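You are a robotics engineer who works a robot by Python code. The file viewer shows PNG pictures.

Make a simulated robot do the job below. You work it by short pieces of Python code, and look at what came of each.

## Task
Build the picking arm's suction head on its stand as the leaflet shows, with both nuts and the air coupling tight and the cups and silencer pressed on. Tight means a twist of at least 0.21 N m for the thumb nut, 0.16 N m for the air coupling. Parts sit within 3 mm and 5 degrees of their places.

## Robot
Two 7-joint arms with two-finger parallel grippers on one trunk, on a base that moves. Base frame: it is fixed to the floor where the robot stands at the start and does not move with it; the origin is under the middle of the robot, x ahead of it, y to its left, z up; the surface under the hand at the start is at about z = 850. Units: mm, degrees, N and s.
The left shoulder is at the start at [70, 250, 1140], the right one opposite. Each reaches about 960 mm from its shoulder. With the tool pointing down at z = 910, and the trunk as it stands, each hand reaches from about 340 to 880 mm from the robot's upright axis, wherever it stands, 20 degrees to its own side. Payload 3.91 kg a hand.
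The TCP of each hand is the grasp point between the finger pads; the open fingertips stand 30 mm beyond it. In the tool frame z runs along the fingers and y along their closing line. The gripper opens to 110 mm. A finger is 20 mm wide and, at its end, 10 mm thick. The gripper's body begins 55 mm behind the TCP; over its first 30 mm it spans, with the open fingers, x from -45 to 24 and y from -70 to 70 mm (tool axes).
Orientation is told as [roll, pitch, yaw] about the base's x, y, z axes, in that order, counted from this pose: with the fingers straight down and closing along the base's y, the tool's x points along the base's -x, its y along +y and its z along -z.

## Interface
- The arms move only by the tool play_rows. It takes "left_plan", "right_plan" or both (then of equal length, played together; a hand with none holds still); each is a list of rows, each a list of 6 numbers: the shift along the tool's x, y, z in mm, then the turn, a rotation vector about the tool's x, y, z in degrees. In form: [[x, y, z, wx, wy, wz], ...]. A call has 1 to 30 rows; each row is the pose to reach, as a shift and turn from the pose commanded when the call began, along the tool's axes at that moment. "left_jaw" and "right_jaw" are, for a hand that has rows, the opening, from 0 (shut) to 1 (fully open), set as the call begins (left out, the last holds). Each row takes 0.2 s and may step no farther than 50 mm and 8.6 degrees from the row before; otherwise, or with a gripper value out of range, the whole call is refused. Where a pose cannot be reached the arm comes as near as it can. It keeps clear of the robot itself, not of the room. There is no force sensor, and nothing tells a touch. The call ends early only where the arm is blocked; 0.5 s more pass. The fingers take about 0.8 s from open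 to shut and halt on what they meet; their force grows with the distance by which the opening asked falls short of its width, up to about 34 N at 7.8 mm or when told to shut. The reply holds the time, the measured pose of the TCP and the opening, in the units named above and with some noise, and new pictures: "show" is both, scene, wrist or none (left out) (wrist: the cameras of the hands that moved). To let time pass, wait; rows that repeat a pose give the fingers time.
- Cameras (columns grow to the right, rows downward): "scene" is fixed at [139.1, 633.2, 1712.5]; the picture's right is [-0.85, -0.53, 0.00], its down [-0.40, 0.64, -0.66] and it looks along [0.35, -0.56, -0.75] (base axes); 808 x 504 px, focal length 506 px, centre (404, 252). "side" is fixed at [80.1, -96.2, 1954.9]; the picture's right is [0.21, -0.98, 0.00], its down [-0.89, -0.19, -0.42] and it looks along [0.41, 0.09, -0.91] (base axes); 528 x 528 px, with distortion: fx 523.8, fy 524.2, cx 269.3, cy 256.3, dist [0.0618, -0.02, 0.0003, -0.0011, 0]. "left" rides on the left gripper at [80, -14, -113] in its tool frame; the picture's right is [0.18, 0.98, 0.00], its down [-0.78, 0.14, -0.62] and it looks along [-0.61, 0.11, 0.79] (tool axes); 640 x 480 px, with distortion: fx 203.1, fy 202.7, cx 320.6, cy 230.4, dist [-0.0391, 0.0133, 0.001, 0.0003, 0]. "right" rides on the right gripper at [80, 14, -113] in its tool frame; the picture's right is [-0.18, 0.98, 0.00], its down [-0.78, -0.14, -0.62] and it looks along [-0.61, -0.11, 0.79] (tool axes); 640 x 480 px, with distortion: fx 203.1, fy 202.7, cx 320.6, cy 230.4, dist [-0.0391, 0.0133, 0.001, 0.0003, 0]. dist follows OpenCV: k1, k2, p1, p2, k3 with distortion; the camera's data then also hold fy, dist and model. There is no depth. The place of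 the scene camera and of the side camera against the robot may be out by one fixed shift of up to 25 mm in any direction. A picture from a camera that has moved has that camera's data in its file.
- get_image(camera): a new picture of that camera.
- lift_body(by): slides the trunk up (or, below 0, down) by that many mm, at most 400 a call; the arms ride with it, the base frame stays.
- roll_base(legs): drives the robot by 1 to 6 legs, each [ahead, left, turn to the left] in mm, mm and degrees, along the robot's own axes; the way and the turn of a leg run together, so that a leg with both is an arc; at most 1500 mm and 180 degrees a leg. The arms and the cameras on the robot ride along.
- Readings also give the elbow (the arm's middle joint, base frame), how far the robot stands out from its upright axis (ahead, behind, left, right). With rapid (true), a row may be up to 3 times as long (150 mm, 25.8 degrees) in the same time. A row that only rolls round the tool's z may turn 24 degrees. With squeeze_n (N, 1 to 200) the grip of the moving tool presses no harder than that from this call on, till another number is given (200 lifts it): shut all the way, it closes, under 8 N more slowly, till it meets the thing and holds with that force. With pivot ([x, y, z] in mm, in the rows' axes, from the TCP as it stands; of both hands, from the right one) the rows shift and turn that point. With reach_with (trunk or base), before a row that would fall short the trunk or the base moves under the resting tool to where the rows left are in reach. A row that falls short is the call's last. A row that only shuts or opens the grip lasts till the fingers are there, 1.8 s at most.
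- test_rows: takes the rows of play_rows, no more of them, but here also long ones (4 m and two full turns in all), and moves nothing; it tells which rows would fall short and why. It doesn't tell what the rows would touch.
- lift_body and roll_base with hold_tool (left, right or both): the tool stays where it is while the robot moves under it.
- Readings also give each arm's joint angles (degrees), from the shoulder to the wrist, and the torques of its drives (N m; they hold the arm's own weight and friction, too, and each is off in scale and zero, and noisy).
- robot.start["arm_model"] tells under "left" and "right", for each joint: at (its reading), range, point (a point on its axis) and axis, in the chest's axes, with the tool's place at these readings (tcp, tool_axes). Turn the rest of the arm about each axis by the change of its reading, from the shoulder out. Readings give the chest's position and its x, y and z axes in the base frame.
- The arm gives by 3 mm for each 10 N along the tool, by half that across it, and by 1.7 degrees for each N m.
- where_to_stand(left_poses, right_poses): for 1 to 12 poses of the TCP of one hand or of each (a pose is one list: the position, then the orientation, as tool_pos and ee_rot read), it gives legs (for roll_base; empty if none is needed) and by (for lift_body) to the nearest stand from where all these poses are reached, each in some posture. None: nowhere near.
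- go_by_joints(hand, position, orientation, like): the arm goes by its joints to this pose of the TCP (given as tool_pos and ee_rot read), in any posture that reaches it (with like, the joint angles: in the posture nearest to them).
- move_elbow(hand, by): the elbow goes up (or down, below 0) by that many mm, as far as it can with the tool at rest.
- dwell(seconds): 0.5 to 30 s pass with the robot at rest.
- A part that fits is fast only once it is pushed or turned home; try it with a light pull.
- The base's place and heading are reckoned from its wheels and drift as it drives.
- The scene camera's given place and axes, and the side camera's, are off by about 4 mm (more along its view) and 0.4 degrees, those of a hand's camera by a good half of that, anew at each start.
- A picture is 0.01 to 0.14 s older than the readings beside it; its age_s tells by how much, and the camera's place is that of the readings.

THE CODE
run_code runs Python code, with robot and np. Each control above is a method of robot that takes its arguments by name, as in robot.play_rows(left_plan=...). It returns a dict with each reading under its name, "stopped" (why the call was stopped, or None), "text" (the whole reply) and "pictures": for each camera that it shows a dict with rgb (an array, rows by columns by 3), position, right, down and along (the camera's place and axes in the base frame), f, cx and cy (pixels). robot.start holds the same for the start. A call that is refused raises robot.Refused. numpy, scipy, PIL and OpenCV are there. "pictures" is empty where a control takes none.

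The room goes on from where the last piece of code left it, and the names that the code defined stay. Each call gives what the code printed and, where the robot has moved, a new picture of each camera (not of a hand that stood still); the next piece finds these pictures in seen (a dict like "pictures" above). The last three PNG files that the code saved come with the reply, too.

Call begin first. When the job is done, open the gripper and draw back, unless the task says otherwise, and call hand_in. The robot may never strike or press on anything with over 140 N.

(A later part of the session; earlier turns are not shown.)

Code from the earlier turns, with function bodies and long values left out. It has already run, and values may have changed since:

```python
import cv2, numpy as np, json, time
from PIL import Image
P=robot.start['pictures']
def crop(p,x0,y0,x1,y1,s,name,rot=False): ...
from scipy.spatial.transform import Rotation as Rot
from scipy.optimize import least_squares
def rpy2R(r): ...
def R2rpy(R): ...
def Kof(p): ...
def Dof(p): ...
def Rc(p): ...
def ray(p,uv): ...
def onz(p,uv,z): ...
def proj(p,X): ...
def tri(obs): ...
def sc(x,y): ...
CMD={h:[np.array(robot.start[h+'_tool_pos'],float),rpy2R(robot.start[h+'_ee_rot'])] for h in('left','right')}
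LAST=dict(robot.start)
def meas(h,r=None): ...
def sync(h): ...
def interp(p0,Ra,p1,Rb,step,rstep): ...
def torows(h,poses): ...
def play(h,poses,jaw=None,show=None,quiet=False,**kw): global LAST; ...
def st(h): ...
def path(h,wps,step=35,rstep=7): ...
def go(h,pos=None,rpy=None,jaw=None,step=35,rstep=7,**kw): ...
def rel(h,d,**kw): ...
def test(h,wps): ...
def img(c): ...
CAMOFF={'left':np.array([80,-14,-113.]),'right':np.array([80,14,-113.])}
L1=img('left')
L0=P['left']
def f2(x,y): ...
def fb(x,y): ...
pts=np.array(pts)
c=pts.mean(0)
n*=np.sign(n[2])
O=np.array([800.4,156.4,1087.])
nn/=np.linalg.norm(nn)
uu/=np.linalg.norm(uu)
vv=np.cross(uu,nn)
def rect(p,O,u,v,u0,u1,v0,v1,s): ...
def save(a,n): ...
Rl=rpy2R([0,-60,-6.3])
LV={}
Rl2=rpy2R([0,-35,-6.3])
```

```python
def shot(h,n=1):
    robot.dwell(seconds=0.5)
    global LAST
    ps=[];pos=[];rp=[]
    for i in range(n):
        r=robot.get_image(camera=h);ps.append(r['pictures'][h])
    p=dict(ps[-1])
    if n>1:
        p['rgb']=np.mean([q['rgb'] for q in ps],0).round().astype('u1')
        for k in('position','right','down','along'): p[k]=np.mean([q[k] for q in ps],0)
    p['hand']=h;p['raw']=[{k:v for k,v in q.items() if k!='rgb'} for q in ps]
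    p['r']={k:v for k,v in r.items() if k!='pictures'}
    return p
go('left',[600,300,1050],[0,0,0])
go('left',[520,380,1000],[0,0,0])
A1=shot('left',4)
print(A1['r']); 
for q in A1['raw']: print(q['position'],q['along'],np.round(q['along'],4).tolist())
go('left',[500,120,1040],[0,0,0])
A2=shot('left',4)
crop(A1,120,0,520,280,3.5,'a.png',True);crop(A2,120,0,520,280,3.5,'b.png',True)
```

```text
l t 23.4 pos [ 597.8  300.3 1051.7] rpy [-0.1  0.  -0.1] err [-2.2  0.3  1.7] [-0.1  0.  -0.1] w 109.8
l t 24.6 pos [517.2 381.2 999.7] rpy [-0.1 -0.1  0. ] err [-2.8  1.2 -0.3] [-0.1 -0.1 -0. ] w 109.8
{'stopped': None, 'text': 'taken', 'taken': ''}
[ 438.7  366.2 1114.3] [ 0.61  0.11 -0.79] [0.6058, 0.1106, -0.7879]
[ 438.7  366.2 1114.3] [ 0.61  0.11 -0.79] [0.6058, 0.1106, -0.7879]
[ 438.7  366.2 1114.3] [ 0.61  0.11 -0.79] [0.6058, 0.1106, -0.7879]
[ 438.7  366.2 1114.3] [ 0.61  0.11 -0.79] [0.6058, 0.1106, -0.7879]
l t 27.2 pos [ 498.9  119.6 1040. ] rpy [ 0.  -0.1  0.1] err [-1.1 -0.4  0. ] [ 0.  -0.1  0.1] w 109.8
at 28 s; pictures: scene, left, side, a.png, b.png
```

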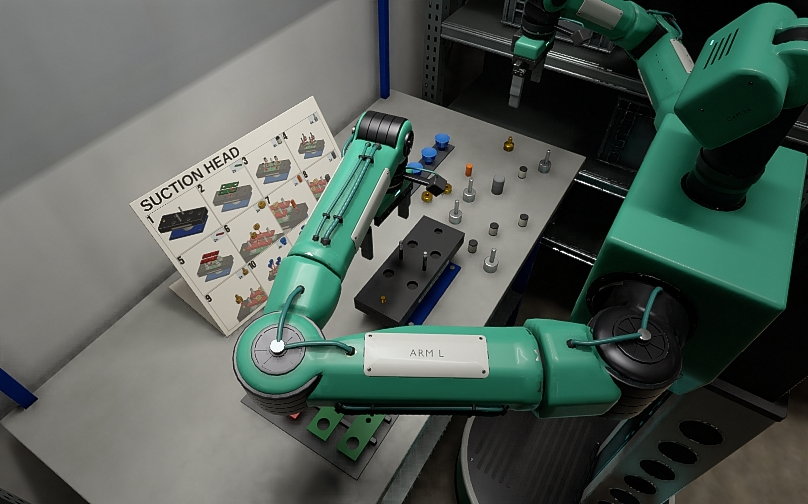

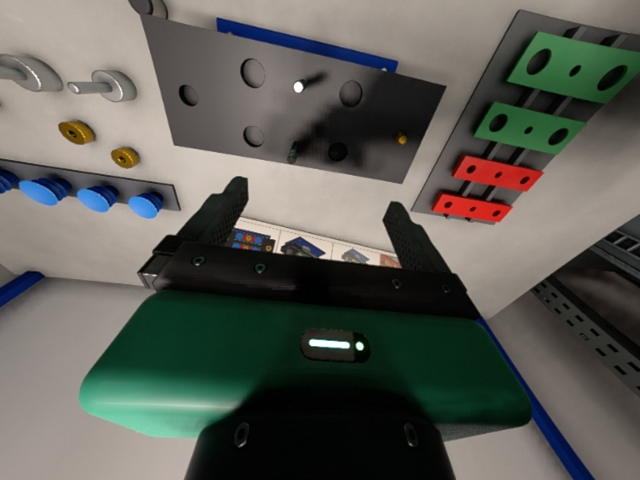

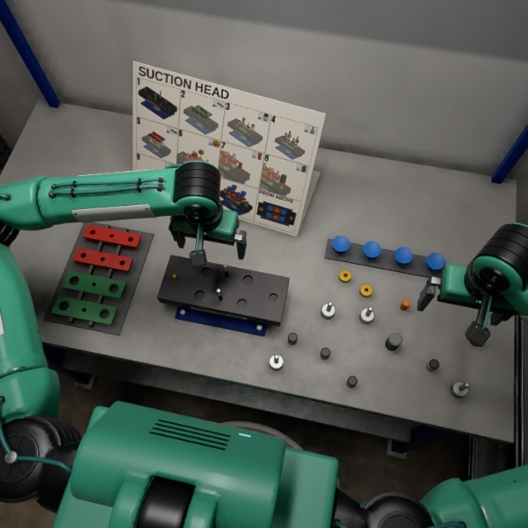

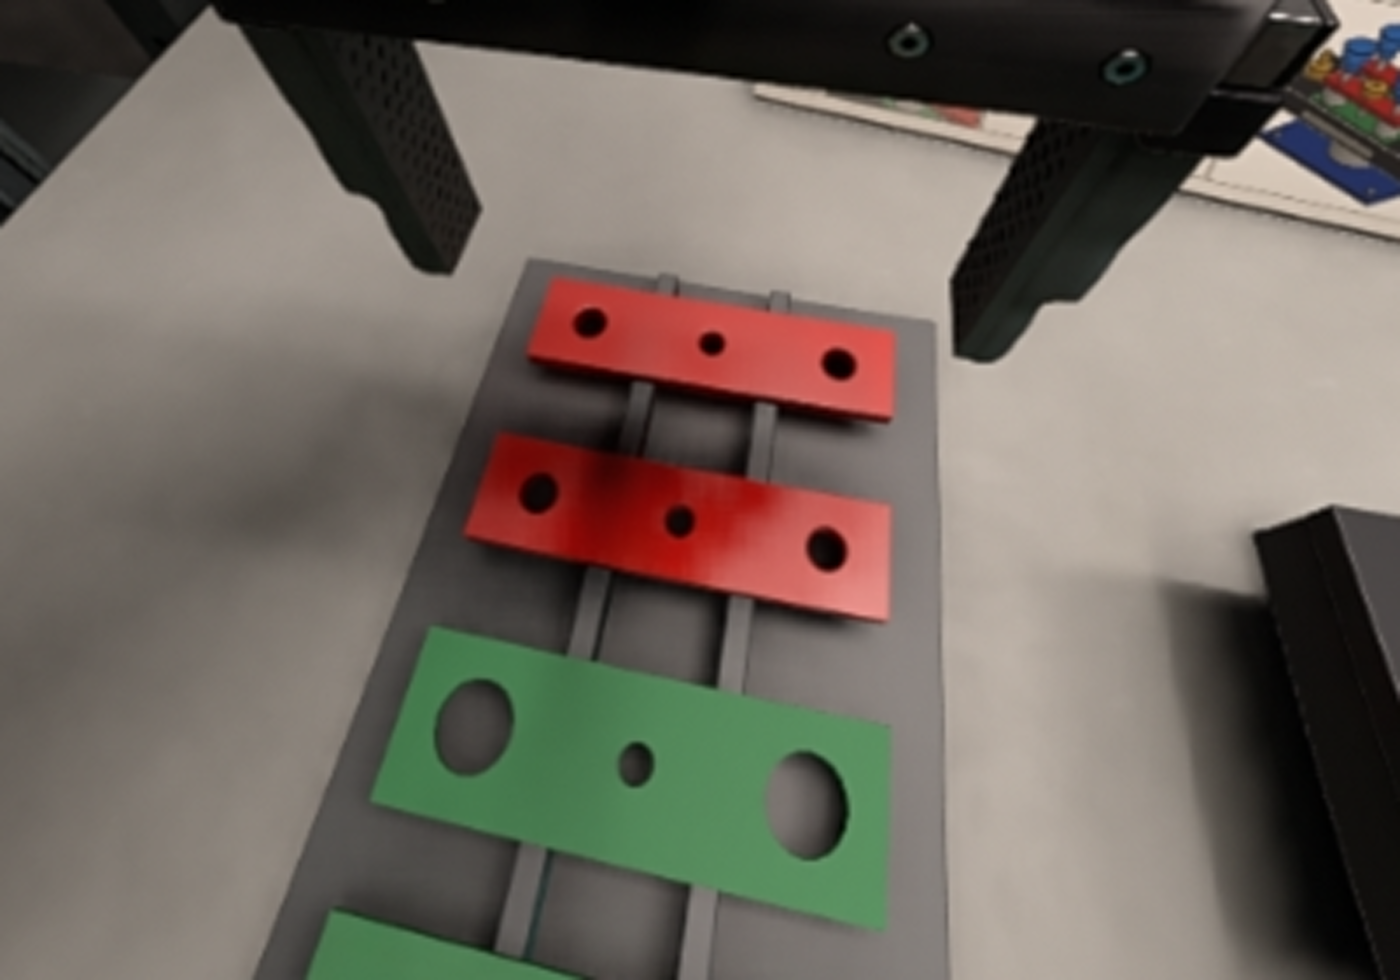

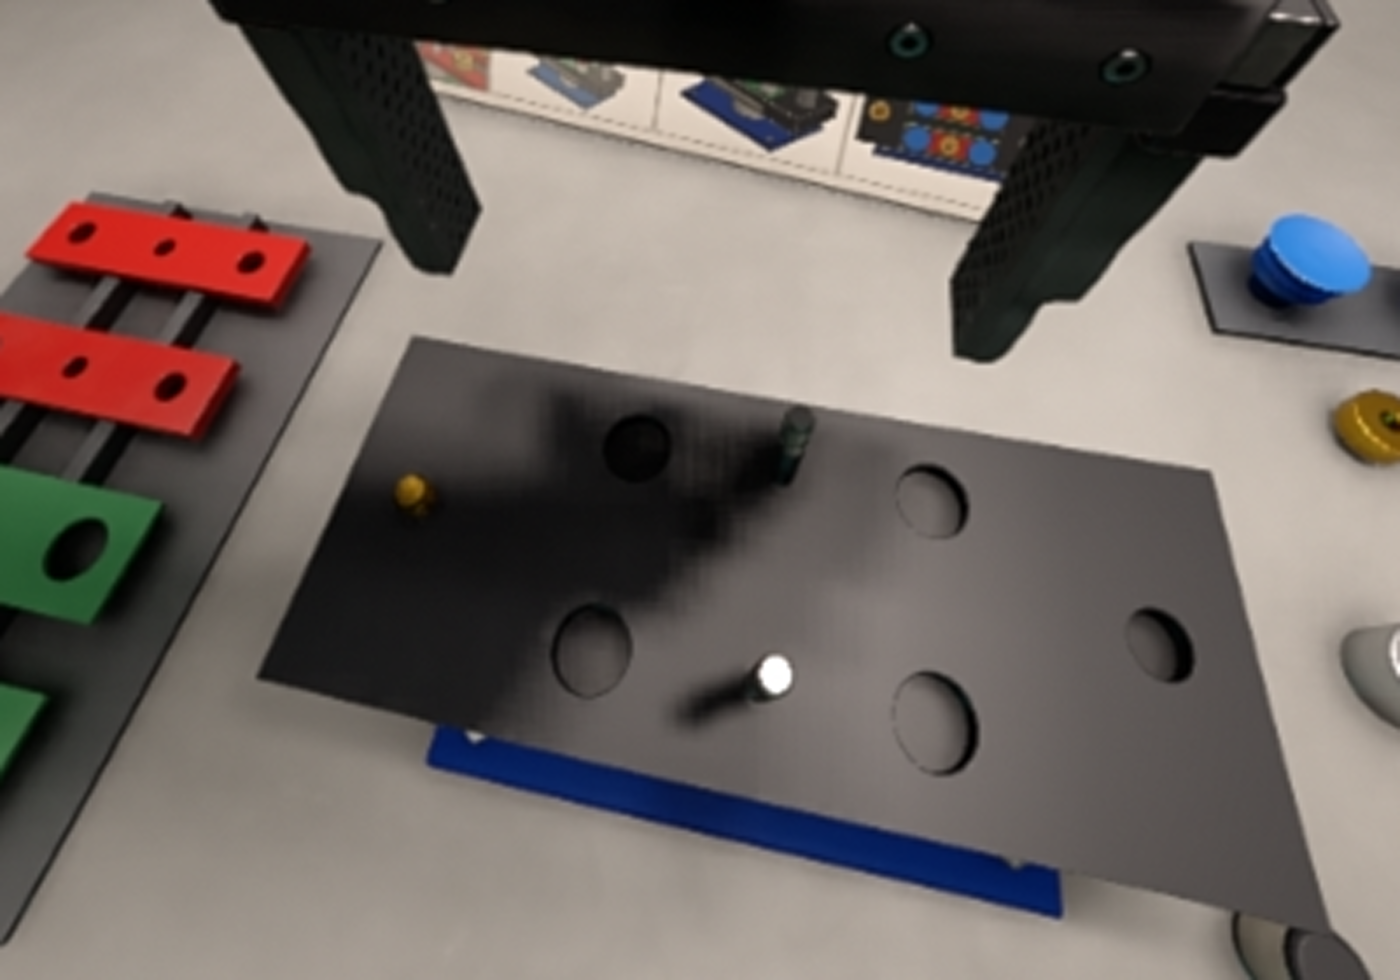

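```python
for i in range(6):
    r=robot.dwell(seconds=0.5);p=img('left')
    pos,R=meas('left',r)
    print(pos,r['left_ee_rot'],p['position'],p['position']-R@CAMOFF['left'],np.round(p['along'],4).tolist(),r['left_joint torques'],r['chest position'])
Rt=meas('left',r)[1];print(np.round(Rc(p)@Rt,4).tolist())
for k,(a,b) in {'r1a':((590,322),(82,233)),'r1c':((712,343),(165,247)),'r1b':((839,364),(251,262)),'r2c':((680,521),(75,367)),'r2b':((827,549),(171,386)),'g1b':((808,805),(77,549)),'tray':((936,323),(382,240)),'stand':((1333,507),(413,336))}.items():
    g=lambda q:(519-((q[0]+.5)/3.5-.5),279-((q[1]+.5)/3.5-.5))
    print(k,tri([(A1,g(a)),(A2,g(b))]))
```

```text
[ 499.1  119.4 1039.7] [0.0, -0.1, 0.0] [ 419.2  105.3 1154.5] [ 499.4   119.3  1041.64] [0.6067, 0.1107, -0.7872] [24.64, -0.31, 9.1, -0.07, -0.29, 0.16, 0.09] [4.5, -1.2, 1147.4]
[ 499.1  119.4 1039.7] [0.0, -0.1, 0.0] [ 419.2  105.3 1154.5] [ 499.4   119.3  1041.64] [0.6067, 0.1107, -0.7872] [24.26, -0.92, 9.46, -0.32, -0.34, 0.17, 0.02] [4.5, -1.2, 1147.4]
[ 499.1  119.4 1039.7] [0.0, -0.1, 0.0] [ 419.2  105.3 1154.5] [ 499.4   119.3  1041.64] [0.6067, 0.1107, -0.7872] [24.67, -1.2, 9.53, 0.11, -0.32, 0.13, 0.18] [4.5, -1.2, 1147.4]
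[ 499.1  119.3 1039.7] [0.0, -0.1, 0.0] [ 419.2  105.3 1154.5] [ 499.4   119.3  1041.64] [0.6067, 0.1107, -0.7872] [24.55, -1.54, 9.34, -0.25, -0.28, 0.24, 0.25] [4.5, -1.2, 1147.4]
[ 499.1  119.3 1039.7] [0.0, -0.1, 0.0] [ 419.2  105.3 1154.5] [ 499.4   119.3  1041.64] [0.6067, 0.1107, -0.7872] [24.93, -0.53, 9.15, -0.79, -0.29, 0.21, 0.16] [4.5, -1.2, 1147.4]
[ 499.1  119.3 1039.7] [0.0, -0.1, 0.0] [ 419.2  105.3 1154.5] [ 499.4   119.3  1041.64] [0.6067, 0.1107, -0.7872] [24.66, -1.18, 8.55, -0.9, -0.24, 0.14, 0.14] [4.5, -1.2, 1147.4]
[[0.1783, 0.984, -0.0013], [-0.7758, 0.1397, -0.6153], [-0.6053, 0.1107, 0.7883]]
r1a (array([545.27, 424.88, 876.46]), [0.47, 0.47])
r1c (array([545.29, 379.73, 876.82]), [0.27, 0.27])
r1b (array([545.21, 334.59, 877.29]), [0.25, 0.25])
r2c (array([485.14, 379.56, 877.43]), [0.27, 0.27])
r2b (array([485.36, 334.47, 877.52]), [0.16, 0.16])
g1b (array([424.96, 334.18, 872.96]), [0.15, 0.15])
tray (array([579.38, 294.41, 854.89]), [0.26, 0.26])
stand (array([505.06, 219.35, 929.78]), [0.39, 0.39])
at 31 s; pictures: scene, side
```

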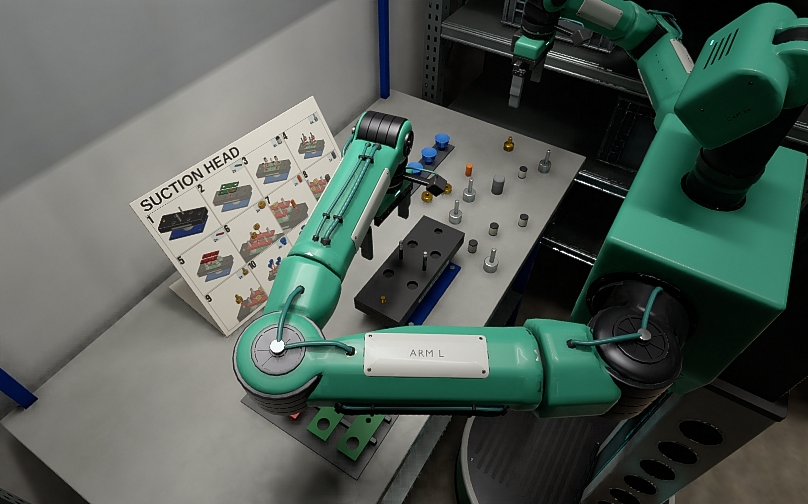

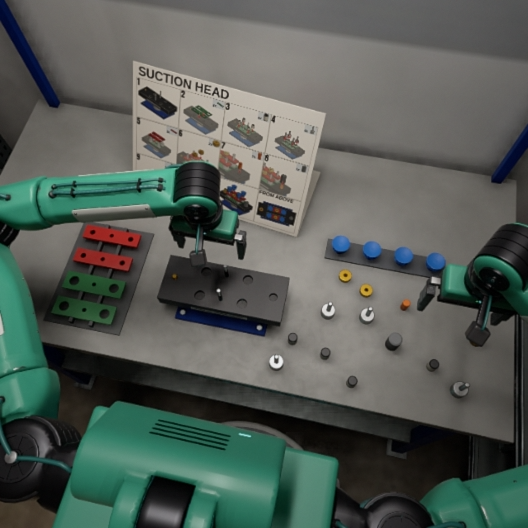

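```python
def shot(h,n=1,wait=0.5):
    global LAST
    r=robot.dwell(seconds=wait);LAST=r
    ps=[robot.get_image(camera=h)['pictures'][h] for i in range(n)]
    p=dict(ps[-1])
    if n>1: p['rgb']=np.mean([q['rgb'] for q in ps],0).round().astype('u1')
    p['hand']=h;p['meas']=meas(h,r);p['cmd']=(CMD[h][0].copy(),CMD[h][1].copy());p['w']=r[h+'_width'];p['q']=r[h+'_joint angles']
    p['nom']={k:np.array(p[k]) for k in('position','right','down','along')}
    return p
def viewpose(h,T,rpy,d,ang=18):
    R=rpy2R(rpy);a=np.radians(ang)
    dirn=R@np.array([-np.sin(a),0,np.cos(a)])
    return np.array(T,float)-dirn*d-R@CAMOFF[h],R
CAL=[]
T=[470,380,875]
for rpy,d in [([0,0,0],240),([0,0,-45],230),([0,0,-90],220),([0,18,-90],230),([15,0,-60],230),([0,15,0],230),([-15,0,0],230),([0,0,40],230),([0,0,80],230),([0,-10,20],260)]:
    pos,R=viewpose('left',T,rpy,d)
    go('left',pos,R,quiet=True)
    p=shot('left',2);CAL.append(p);st('left');print('   ',p['position']-p['meas'][1]@CAMOFF['left']-p['meas'][0],p['q'])
def top(p,x0,x1,y0,y1,z,s):
    return rect(p,np.array([x1,y1,z]),np.array([0,-1.,0]),np.array([-1.,0,0]),0,y1-y0,0,x1-x0,s)
ims=[top(p,330,580,300,460,875,2) for p in CAL]
save(np.vstack([np.hstack(ims[:5]),np.hstack(ims[5:])]),'a.png')
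```

```text
l t 33.4 pos [475.8 394.5 990. ] rpy [ 0.  -0.1  0. ] err [-0.04  0.5  -0.25] [ 0.  -0.1 -0. ] w 109.8
    [-1.   -1.3   1.74] [87.3, 75.4, -81.8, 118.6, 92.0, -95.0, 43.3]
l t 35.8 pos [486.1 384.4 980.7] rpy [  0.    0.  -45.2] err [-0.11  0.81 -0.04] [-0.   0.  -0.2] w 109.8
    [-0.7 -0.3 -0.6] [82.8, 73.2, -79.3, 117.7, 89.8, -94.2, -0.8]
l t 38.1 pos [483.  369.2 970.5] rpy [  0.   -0.3 -90. ] err [-1.    1.22 -0.73] [-0.3  0.   0. ] w 109.8
    [ 0.   -0.69  1.62] [80.5, 71.9, -78.1, 118.9, 88.8, -93.6, -43.4]
l t 39.6 pos [484.2 338.1 972.2] rpy [  0.4  17.9 -90. ] err [ 0.2  -0.73 -0.61] [-0.1  -0.38 -0.12] w 109.8
    [-1.71  0.17  0.98] [84.3, 61.5, -83.8, 122.0, 78.6, -107.6, -31.4]
l t 41.7 pos [462.2 364.8 979.8] rpy [ 14.9   0.1 -60.1] err [-0.27 -0.55 -0.96] [ 0.04  0.14 -0.1 ] w 109.8
    [-2.1   1.04  1.56] [80.2, 75.5, -78.0, 130.9, 74.7, -92.0, -5.7]
l t 44.5 pos [505.1 394.8 974.3] rpy [-0.2 15.  -0.1] err [-0.89  0.8  -0.53] [-0.19  0.   -0.05] w 109.8
    [-0.76 -0.98  0.6 ] [79.3, 66.0, -76.7, 104.8, 96.3, -106.0, 39.7]
l t 46.3 pos [477.2 422.4 973.5] rpy [-15.3  -0.2   0.3] err [-1.73  1.51 -0.02] [-0.3 -0.2  0.3] w 109.8
    [ 0.38 -0.19 -0.01] [73.5, 81.6, -72.4, 112.7, 101.2, -84.0, 30.5]
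l t 48.7 pos [467.3 395.3 979.9] rpy [-0.3 -0.1 40.2] err [-0.54 -1.16 -0.84] [-0.17 -0.27  0.2 ] w 109.8
    [-0.4   0.71  1.17] [77.4, 76.7, -74.3, 120.3, 89.0, -94.0, 83.3]
l t 50.9 pos [457.2 390.5 980.4] rpy [-0.1 -0.1 80.2] err [-0.56 -0.72 -0.34] [ 0.08 -0.12  0.2 ] w 109.8
    [0.85 0.28 1.32] [75.9, 77.0, -72.7, 122.2, 89.1, -94.6, 124.8]
l t 53.6 pos [ 442.2  386.4 1006.9] rpy [ -0.5 -10.   20.4] err [-0.78  1.34 -0.27] [-0.46 -0.17  0.31] w 109.8
    [ 0.62 -0.89  0.29] [76.2, 80.5, -69.1, 130.2, 83.6, -93.0, 68.9]
at 54 s; pictures: scene, left, side, a.png
```

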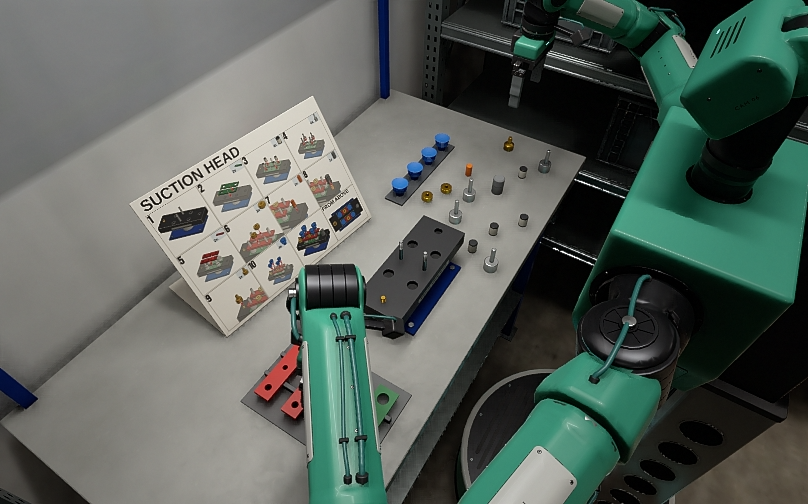

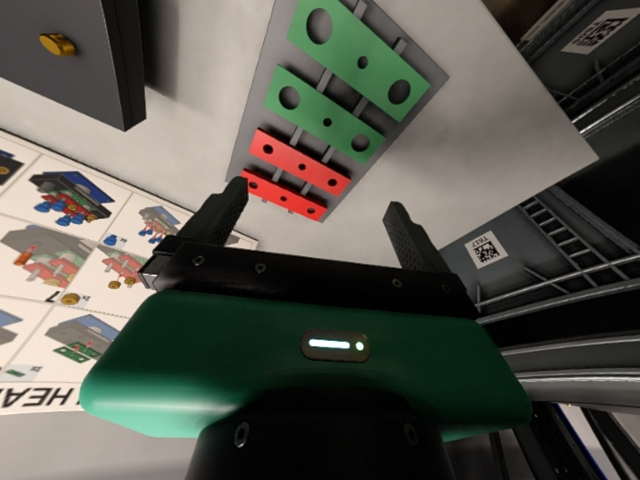

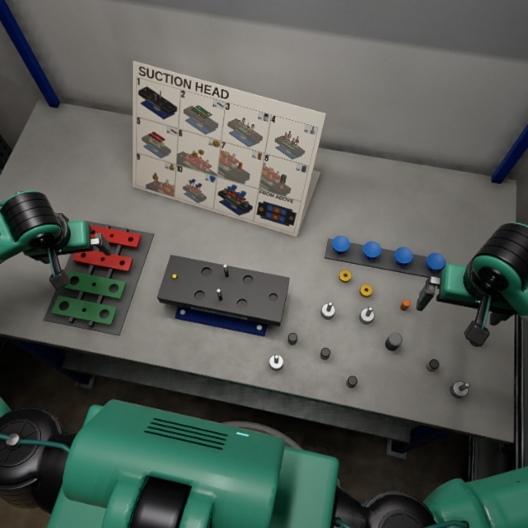

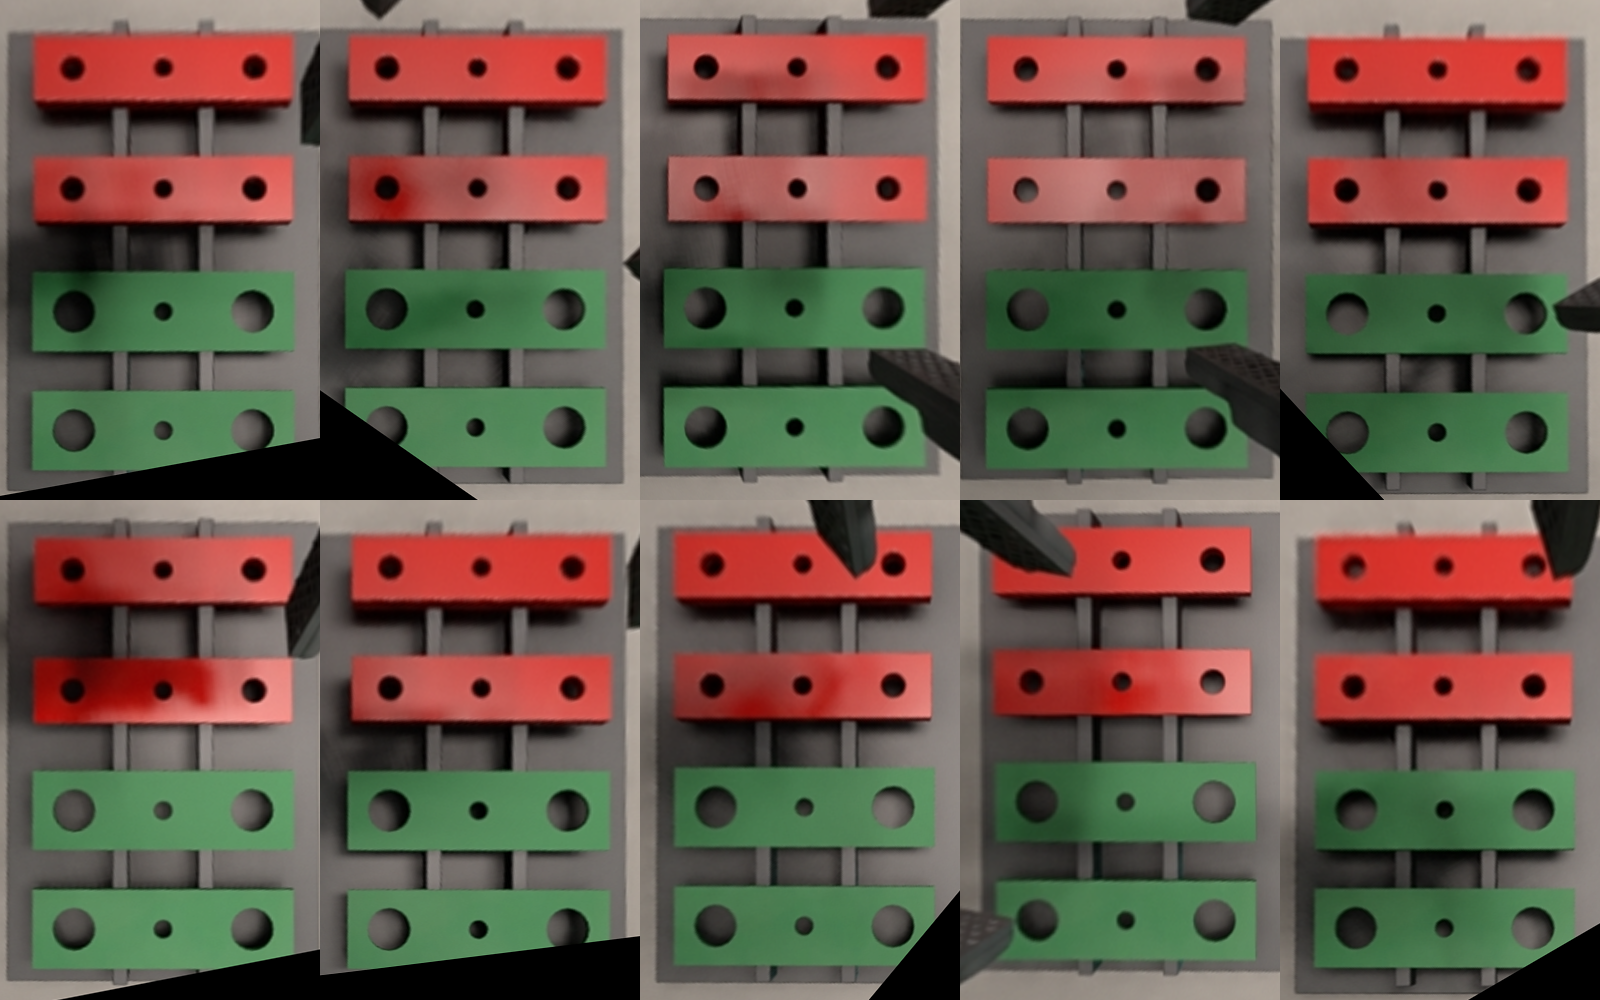

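```python
from scipy.ndimage import map_coordinates, gaussian_filter1d
def projf(p,X):
    c=(np.asarray(X,float)-np.array(p['position']))@Rc(p).T
    x=c[...,0]/c[...,2];y=c[...,1]/c[...,2];k1,k2,p1,p2,k3=Dof(p);r2=x*x+y*y
    f=1+k1*r2+k2*r2*r2+k3*r2**3;K=Kof(p)
    return np.stack([(x*f+2*p1*x*y+p2*(r2+2*x*x))*K[0,0]+K[0,2],(y*f+p1*(r2+2*y*y)+2*p2*x*y)*K[1,1]+K[1,2]],-1)
def chan(p,kind):
    a=p['rgb'].astype(float)
    if kind=='r': return a[...,0]-a[...,1]*0.5
    if kind=='g': return a[...,1]-a[...,0]*0.8
    if kind=='b': return a[...,2]-a[...,0]*0.8
    if kind=='y': return a[...,0]-a[...,2]
    return a.mean(-1)
def samp(I,uv): return map_coordinates(I,[uv[...,1],uv[...,0]],order=3,mode='constant',cval=np.nan,prefilter=True) if False else cv2.remap(I.astype('f4'),uv[...,0].astype('f4'),uv[...,1].astype('f4'),cv2.INTER_CUBIC,borderMode=cv2.BORDER_CONSTANT,borderValue=float('nan'))
def fitcirc(p,c,r,kind='l',pol=1,search=4,win=1.8,arc=None,fixr=False):
    # circle on the level plane z=c[2]; pol=1: brighter outside, -1: brighter inside, 0: either
    I=chan(p,kind);c=np.array(c,float)
    th=np.radians(np.arange(0,360,6.) if arc is None else np.arange(arc[0],arc[1],4.));D=np.stack([np.cos(th),np.sin(th),0*th],-1)
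    if search>0:
        g=np.arange(-search,search+.01,.5);G=np.array([[a,b,0] for a in g for b in g])
        d=samp(I,projf(p,c+G[:,None]+D*(r+.8)))-samp(I,projf(p,c+G[:,None]+D*(r-.8)))
        d=np.abs(d) if pol==0 else d*pol
        sc_=np.nanmean(np.sign(d)*np.sqrt(np.abs(d)),1)
        if np.all(np.isnan(sc_)): return None
        c=c+G[np.nanargmax(sc_)]
    for it in range(3):
        rs=r+np.arange(-win,win+.01,.1)
        v=samp(I,projf(p,c+D[:,None]*rs[None,:,None]))
        ok=~np.isnan(v).any(1)
        if ok.sum()<len(th)*.6: return None
        gr=gaussian_filter1d(np.nan_to_num(v),3,axis=1,order=1,mode='nearest');gr=np.abs(gr) if pol==0 else gr*pol
        k=gr.argmax(1);ok&=(k>1)&(k<len(rs)-2)
        if ok.sum()<8: return None
        Q=(c+D*rs[k][:,None])[ok][:,:2]
        s=least_squares(lambda x:np.linalg.norm(Q-x[:2],axis=1)-(r if fixr else x[2]),[c[0],c[1],r],loss='cauchy',f_scale=.2)
        c=np.array([s.x[0],s.x[1],c[2]]);r=r if fixr else s.x[2]
    return c,r,float((np.abs(s.fun)<.35).sum()/len(th))
F={}
for i,(x,z,k,ro) in enumerate([(545,877,'r',6),(485,877,'r',6),(425,873,'g',10.5),(365,873,'g',10.5)]):
    for j,y in enumerate([425,380,335]): F[i,j]=([x,y,z],ro if j!=1 else 4.7,k)
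OBS=[]
for vi,p in enumerate(CAL):
    row=[]
    for key,(c,r_,k) in F.items():
        f=fitcirc(p,c,r_,k,1,search=5)
        if f and f[2]>.75: OBS.append((vi,key,projf(p,f[0]),f[1]));row.append(round(f[1],1))
    print(vi,row)
MC={'left':Rc(CAL[0])@CAL[0]['meas'][1]}
def Rorth(M): u,s,v=np.linalg.svd(M);return u@v
MC['left']=Rorth(np.mean([Rc(p)@p['meas'][1] for p in CAL],0));print(np.round(MC['left'],4).tolist())
def toolpose(p,src):
    h=p['hand']
    if src=='cam':
        R=Rorth(np.array([p['nom']['right'],p['nom']['down'],p['nom']['along']])).T@MC[h]
        return p['nom']['position']-R@CAMOFF[h],R
    if src=='avg':
        a,A=toolpose(p,'cam');b,B=p['meas'];return (a+b)/2,Rorth(A+B)
    return p[src]
def withcal(p,he,src,dp=None):
    h=p['hand'];t,R=toolpose(p,src)
    if dp is not None: t=t+dp[:3];R=Rot.from_rotvec(dp[3:6],degrees=True).as_matrix()@R
    q=dict(p);q['position']=t+R@(CAMOFF[h]+he[:3])
    M=Rot.from_rotvec(he[3:6],degrees=True).as_matrix()@MC[h]@R.T
    q['right'],q['down'],q['along']=M;return q
def bundle(views,OBS,X0,src,free=False,sp=.5,sr=.1,spx=.15):
    keys=sorted(set(o[1] for o in OBS));ki={k:i for i,k in enumerate(keys)};nv=len(views)
    byv=[([ki[o[1]] for o in OBS if o[0]==v],np.array([o[2] for o in OBS if o[0]==v])) for v in range(nv)]
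    def f(x):
        he=x[:6];X=x[6:6+3*len(keys)].reshape(-1,3);dp=x[6+3*len(keys):].reshape(-1,6);res=[]
        for v,(idx,uv) in enumerate(byv):
            if len(idx): res.append((projf(withcal(views[v],he,src,dp[v] if free else None),X[idx])-uv).ravel()/spx)
        res.append(he/np.array([3,3,3,.4,.4,.4]))
        if free: res.append((dp/np.array([sp]*3+[sr]*3)).ravel())
        return np.concatenate(res)
    x0=np.concatenate([np.zeros(6),np.array([X0[k] for k in keys],float).ravel(),np.zeros(6*nv if free else 0)])
    s=least_squares(f,x0,loss='soft_l1',f_scale=2)
    n=2*len(OBS);cov=np.linalg.inv(s.jac.T@s.jac)
    print(src,'rms px',np.sqrt(np.mean(s.fun[:n]**2))*spx,'he',s.x[:6],'sd',np.sqrt(np.diag(cov))[:6])
    return s.x[:6],dict(zip(keys,s.x[6:6+3*len(keys)].reshape(-1,3))),s.x[6+3*len(keys):].reshape(-1,6)
X0={k:v[0] for k,v in F.items()}
for src in('cmd','meas','cam','avg'): he,X,_=bundle(CAL,OBS,X0,src)
for src in('cmd','meas','cam'):
    he,X,dp=bundle(CAL,OBS,X0,src,True,.8,.15);print(dp)
print(X)
```

```text
0 [np.float64(4.3), np.float64(5.9), np.float64(10.4), np.float64(4.4), np.float64(10.6), np.float64(10.6), np.float64(4.7)]
1 [np.float64(5.8), np.float64(4.5), np.float64(5.9), np.float64(10.5), np.float64(4.1), np.float64(10.4), np.float64(4.5), np.float64(10.5)]
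2 [np.float64(6.0), np.float64(4.5), np.float64(6.2), np.float64(4.6), np.float64(5.9), np.float64(10.5), np.float64(4.0), np.float64(10.5), np.float64(4.2)]
3 [np.float64(6.0), np.float64(4.3), np.float64(5.8), np.float64(6.2), np.float64(4.7), np.float64(5.9), np.float64(10.6), np.float64(4.1), np.float64(10.5), np.float64(4.0), np.float64(10.3)]
4 [np.float64(5.8), np.float64(5.9), np.float64(10.6), np.float64(4.3), np.float64(10.5), np.float64(4.6), np.float64(10.6)]
5 [np.float64(4.2), np.float64(5.8), np.float64(5.8), np.float64(4.4), np.float64(5.9), np.float64(10.6), np.float64(4.6), np.float64(10.6), np.float64(10.5), np.float64(4.5), np.float64(10.6)]
6 [np.float64(5.9), np.float64(10.5), np.float64(4.2), np.float64(10.5), np.float64(10.6), np.float64(4.5)]
7 [np.float64(4.3), np.float64(4.5), np.float64(5.9), np.float64(10.4), np.float64(4.5), np.float64(10.7), np.float64(10.5), np.float64(4.6), np.float64(10.6)]
8 [np.float64(4.3), np.float64(6.0), np.float64(4.5), np.float64(6.2), np.float64(10.4), np.float64(4.4), np.float64(10.7), np.float64(4.4), np.float64(10.5)]
9 [np.float64(10.4), np.float64(4.2), np.float64(10.4), np.float64(10.4), np.float64(4.5), np.float64(10.6)]
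[[0.1778, 0.9841, -0.0003], [-0.7757, 0.14, -0.6154], [-0.6056, 0.1097, 0.7882]]
cmd rms px 0.32143857796805547 he [ 2.02 -3.15 -2.56  0.68 -1.36  1.14] sd [0.47 0.41 1.55 0.1  0.19 0.31]
meas rms px 0.5431208600126053 he [-2.37  3.83  2.71  0.12  2.19 -3.76] sd [0.61 0.42 1.8  0.13 0.18 0.3 ]
cam rms px 0.5994445456904512 he [ 0.81 -1.9   5.02  0.96 -1.16  1.06] sd [0.71 0.46 2.05 0.12 0.19 0.29]
avg rms px 0.48412582827401895 he [-1.89  1.36  7.53  0.51  0.56 -1.21] sd [0.57 0.36 1.79 0.1  0.16 0.26]
cmd rms px 0.06243081292011269 he [-0.11 -0.08  0.19  0.39 -0.17 -0.16] sd [1.01 0.59 2.63 0.13 0.2  0.29]
[[ 0.45 -0.02  0.4  -0.01 -0.02  0.03]
 [-0.37 -0.33 -0.12  0.02  0.03 -0.1 ]
 [-0.45  0.1  -0.08  0.01  0.01 -0.13]
 [ 0.39 -0.08  0.22 -0.   -0.08 -0.17]
 [ 0.02  0.2  -0.32 -0.    0.06 -0.09]
 [ 0.02  0.38  0.47 -0.05  0.04 -0.13]
 [-0.08  0.03 -0.56  0.02 -0.01  0.23]
 [ 0.26 -0.23 -0.1  -0.02 -0.03  0.09]
 [-0.35 -0.09  0.08  0.05  0.01  0.12]
 [ 0.12  0.04  0.01 -0.01  0.01  0.17]]
meas rms px 0.06073027259956273 he [-0.11  0.06  0.49  0.36 -0.03 -0.32] sd [1.03 0.59 2.65 0.12 0.21 0.3 ]
[[-0.18 -0.36  0.25 -0.05  0.01  0.09]
 [-0.54 -0.73 -0.57 -0.03  0.01  0.12]
 [ 0.49 -0.27  0.14  0.01 -0.07 -0.1 ]
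 [-0.16  0.51  0.47  0.    0.05 -0.02]
 [-0.1   0.75  0.01  0.01  0.03  0.04]
 [ 0.8  -0.    0.48 -0.03 -0.05 -0.04]
 [ 0.6  -0.31 -1.02  0.04 -0.07  0.02]
 [-0.09  0.88  0.25  0.05  0.04 -0.04]
 [-0.32  0.06 -0.08  0.02  0.02  0.01]
 [-0.4  -0.42 -0.06  0.    0.05 -0.05]]
cam rms px 0.06118606048436881 he [-0.28  0.65  1.01  0.39 -0.08 -0.3 ] sd [1.04 0.59 2.7  0.13 0.21 0.29]
[[ 0.3   0.5  -0.54  0.03 -0.04 -0.  ]
 [-1.01 -0.65  0.71 -0.03  0.08  0.03]
 [-0.41  0.22 -0.38  0.01 -0.07 -0.08]
 [ 0.54  0.32  0.47 -0.01  0.01  0.02]
 [ 0.59 -0.15 -0.88 -0.03 -0.02 -0.07]
 [ 0.99  0.54  0.82 -0.   -0.03  0.07]
 [ 0.03 -0.69 -0.08  0.   -0.01  0.02]
 [ 0.07 -0.19 -0.1  -0.02  0.04  0.06]
 [-0.46  0.19 -0.37  0.04  0.   -0.11]
 [-0.65 -0.13  0.37  0.01  0.06  0.03]]
{(0, 0): array([547.73, 425.71, 875.6 ]), (0, 1): array([547.21, 380.49, 876.29]), (0, 2): array([547.15, 335.39, 875.91]), (1, 0): array([487.28, 425.95, 875.85]), (1, 1): array([487.07, 380.77, 875.89]), (1, 2): array([486.94, 335.56, 876.  ]), (2, 0): array([427.05, 426.28, 869.97]), (2, 1): array([426.93, 380.93, 870.26]), (2, 2): array([426.73, 335.8 , 870.51]), (3, 0): array([366.77, 426.44, 870.34]), (3, 1): array([366.65, 381.2 , 870.38]), (3, 2): array([366.5 , 336.01, 870.38])}
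at 54 s; pictures: none, as the robot has not moved
```

```python
def jaw(h,w,n=1,**kw): return play(h,[tuple(CMD[h])]*n,jaw=w,**kw)
go('left',[540,540,960],[0,0,0])
FI={}
for w in (110,70,40,20,0):
    jaw('left',w); FI[w]=shot('left',4)
def toolcam(h,he):
    p=dict(FI[0]);p['position']=CAMOFF[h]+he[:3]
    p['right'],p['down'],p['along']=Rot.from_rotvec(he[3:6],degrees=True).as_matrix()@MC[h];return p
tc=toolcam('left',np.array([0,0,0,.38,-.1,-.25]))
def fview(p,tc,x=10,s=6,y=80,z0=-50,z1=45):
    q=dict(tc);q['rgb']=p['rgb']
    a=rect(q,np.array([x,y,z0]),np.array([0,-1.,0]),np.array([0,0,1.]),0,2*y,0,z1-z0,s)
    return (255*(a/255.)**.6).astype('u1')
ims=[]
for w in(110,40,0):
    a=fview(FI[w],tc,s=5)
    for yy in(-w/2,w/2): cv2.line(a,(int((80-yy)*5),0),(int((80-yy)*5),500),(255,0,0),1)
    for zz in(0,30): cv2.line(a,(0,(zz+50)*5),(800,(zz+50)*5),(255,0,0),1)
    ims.append(a)
save(np.vstack([np.hstack(ims[:2]),np.hstack([ims[2],fview(FI[20],tc,s=5)])]),'a.png')
```

```text
l t 56.0 pos [539.3 540.7 960.1] rpy [ 0.  -0.1 -0.1] err [-0.7  0.7  0.1] [-0.  -0.1 -0.1] w 109.8
l t 56.3 pos [539.1 540.6 960.1] rpy [ 0.  -0.2 -0.1] err [-0.9  0.6  0.1] [-0.  -0.2 -0.1] w 109.8
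l t 57.4 pos [539.5 540.4 959.8] rpy [ 0.  -0.1 -0.1] err [-0.5  0.4 -0.2] [-0.  -0.1 -0.1] w 70.1
l t 58.5 pos [539.7 540.4 959.7] rpy [-0.1  0.  -0.1] err [-0.3  0.4 -0.3] [-0.1  0.  -0.1] w 40.1
l t 60.2 pos [538.  539.9 960. ] rpy [-0.1  0.  -0.1] err [-2.  -0.1  0. ] [-0.1  0.  -0.1] w 19.9
l t 61.4 pos [538.2 539.9 959.9] rpy [-0.2  0.1 -0.2] err [-1.8 -0.1 -0.1] [-0.2  0.1 -0.2] w 0.1
at 62 s; pictures: scene, left, side, a.png
```

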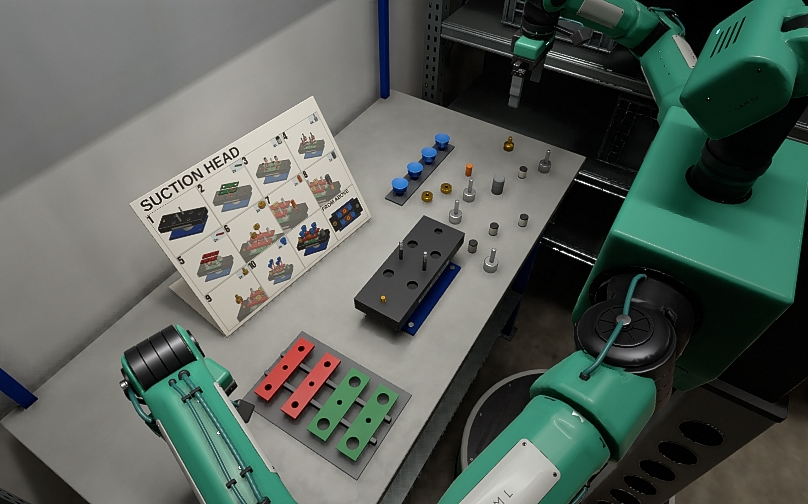

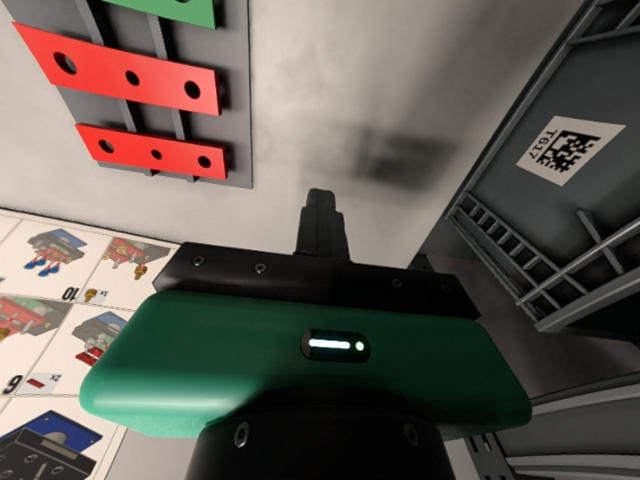

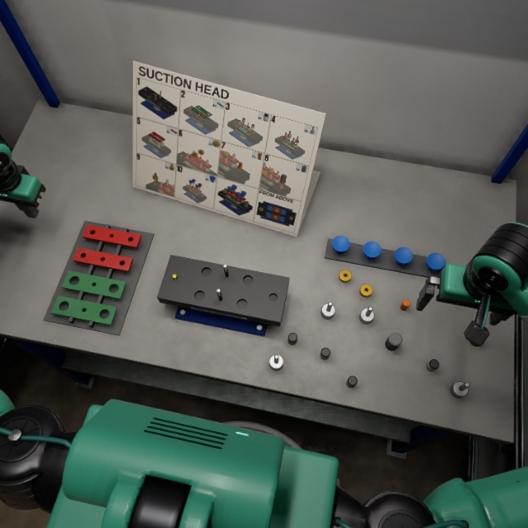

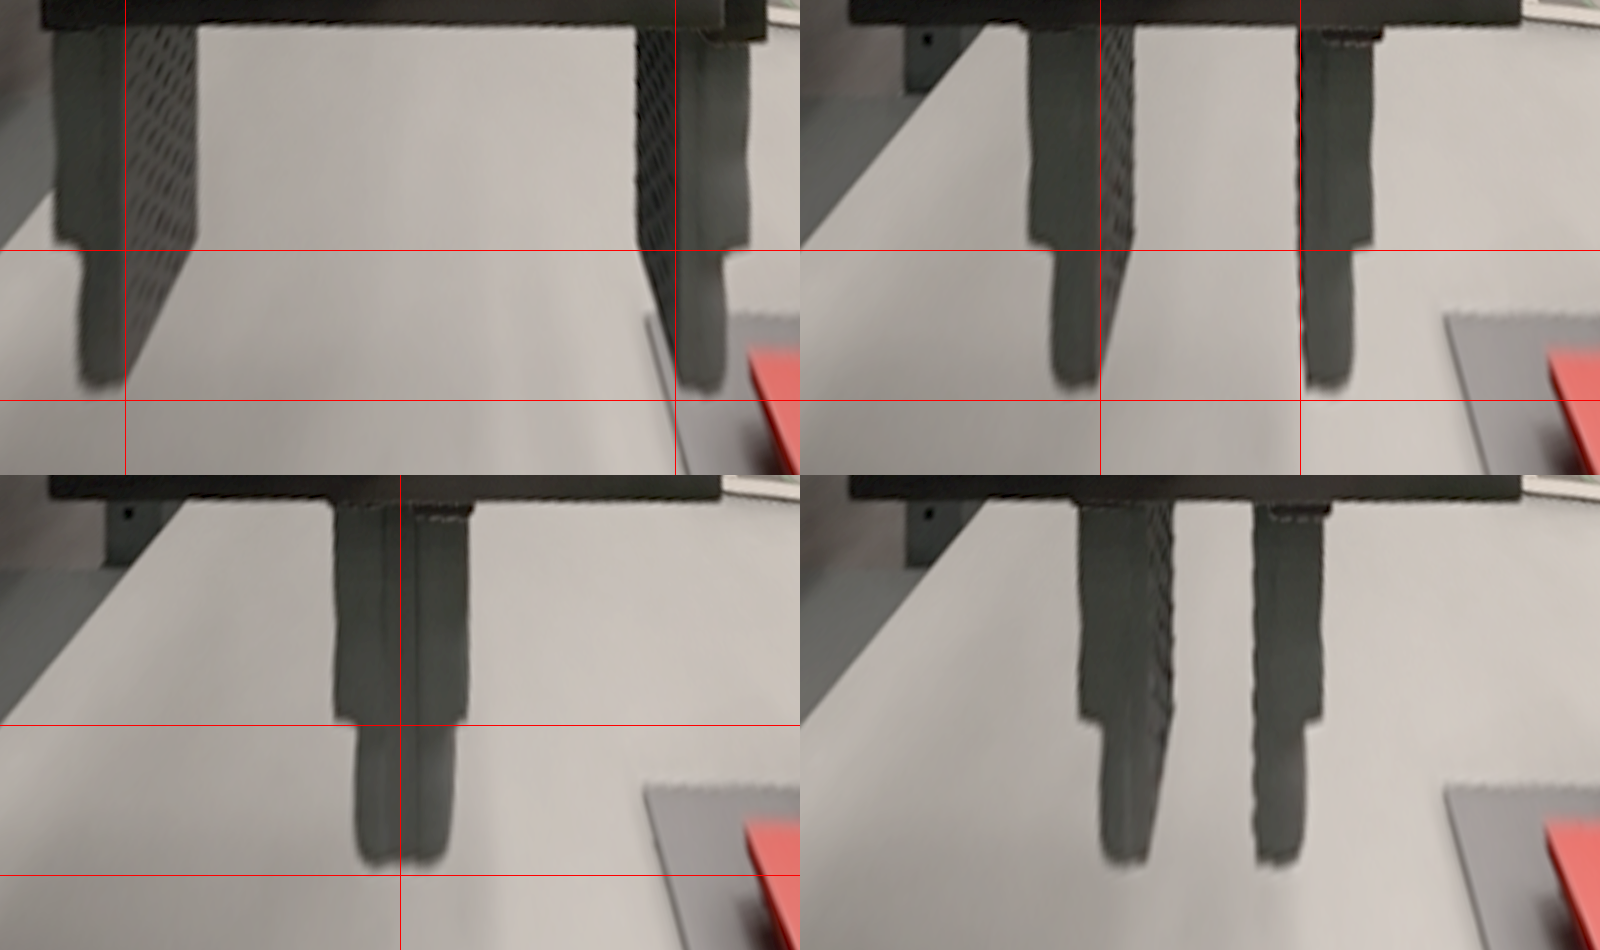

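```python
jaw('left',110)
go('left',[520,400,1080],[0,0,0],quiet=True)
SV=[]
T=[455,85,930]
for rpy,d in [([0,0,0],230),([0,-30,0],260),([0,25,0],240),([0,0,-45],235),([0,0,-90],235),([0,-30,-90],260),([0,0,45],235),([0,0,90],235),([0,-15,90],245)]:
    pos,R=viewpose('left',T,rpy,d,ang=14)
    go('left',pos,R,quiet=True)
    p=shot('left',2);SV.append(p);st('left');print('   ',p['q'])
HE={'left':np.array([0,0,0,.38,-.1,-.25])}
def best(p,he=None):
    a,A=toolpose(p,'cam');b,B=p['meas'];c,Cc=p['cmd']
    p['best']=(.2*a+.25*b+.55*c,Rorth(A+B+Cc*.7));p['free']=((a+b)/2,Rorth(A+B))
    return withcal(p,HE[p['hand']] if he is None else he,'best')
ims=[top(best(p),390,520,-60,230,929,2) for p in SV]
save(np.vstack([np.hstack(ims[i:i+3]) for i in(0,3,6)]),'a.png')
```

```text
l t 62.8 pos [538.1 540.2 959.5] rpy [ 0.  -0.1 -0.1] err [-1.9  0.2 -0.5] [-0.  -0.1 -0.1] w 110.1
l t 68.0 pos [ 477.9   99.1 1039.1] rpy [ 0.1 -0.1 -0.1] err [-1.46  0.1  -1.07] [ 0.1 -0.1 -0.1] w 110.1
    [80.8, 32.1, -68.3, 117.1, 90.3, -108.3, 83.5]
l t 70.0 pos [ 400.6   99.6 1059.5] rpy [  0.  -30.   -0.1] err [0.43 0.6  0.33] [-0.  -0.  -0.1] w 110.1
    [98.9, 33.7, -84.1, 143.3, 74.4, -100.3, 107.2]
l t 72.5 pos [ 525.4   98.8 1031.3] rpy [-0.1 25.  -0.1] err [-0.14 -0.2   1.93] [-0.09  0.   -0.06] w 110.1
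    [88.6, 29.0, -82.2, 94.5, 112.7, -106.5, 70.3]
l t 75.1 pos [ 481.4   78.5 1044.7] rpy [  0.1  -0.1 -44.9] err [ 0.13 -0.03 -0.32] [ 0.   -0.14  0.1 ] w 110.1
    [92.4, 31.5, -81.9, 115.5, 95.5, -97.5, 39.5]
l t 77.3 pos [ 468.4   62.4 1045.5] rpy [ -0.1  -0.1 -89.6] err [-0.6   0.55  0.48] [-0.1  0.1  0.4] w 110.1
    [90.7, 29.1, -79.9, 116.1, 95.1, -99.0, -2.2]
l t 79.4 pos [ 468.9  140.8 1059.8] rpy [  0.4 -29.9 -90.2] err [-0.1   0.97  0.63] [ 0.1  -0.35 -0.  ] w 110.1
    [79.4, 54.1, -67.7, 124.0, 102.7, -76.4, -21.0]
l t 84.3 pos [ 461.8  110.8 1044.9] rpy [-0.1 -0.3 45.1] err [ 0.33 -0.47 -0.12] [ 0.14 -0.28  0.1 ] w 110.1
    [89.0, 36.4, -77.6, 120.8, 95.0, -100.6, 129.9]
l t 86.8 pos [ 439.8  107.4 1044. ] rpy [-0.2  0.1 89.9] err [-1.2  -0.75 -1.02] [-0.1 -0.2 -0.1] w 110.1
    [121.1, 34.0, -112.8, 124.0, 109.1, -72.7, 172.0]
l t 88.4 pos [ 440.3   72.3 1055.2] rpy [ -0.3 -14.9  90. ] err [-0.7  -0.44 -0.64] [-0.1  -0.29 -0.08] w 110.1
    [130.5, 16.4, -120.7, 117.4, 118.3, -75.3, 173.0]
at 88 s; pictures: scene, left, side, a.png
```

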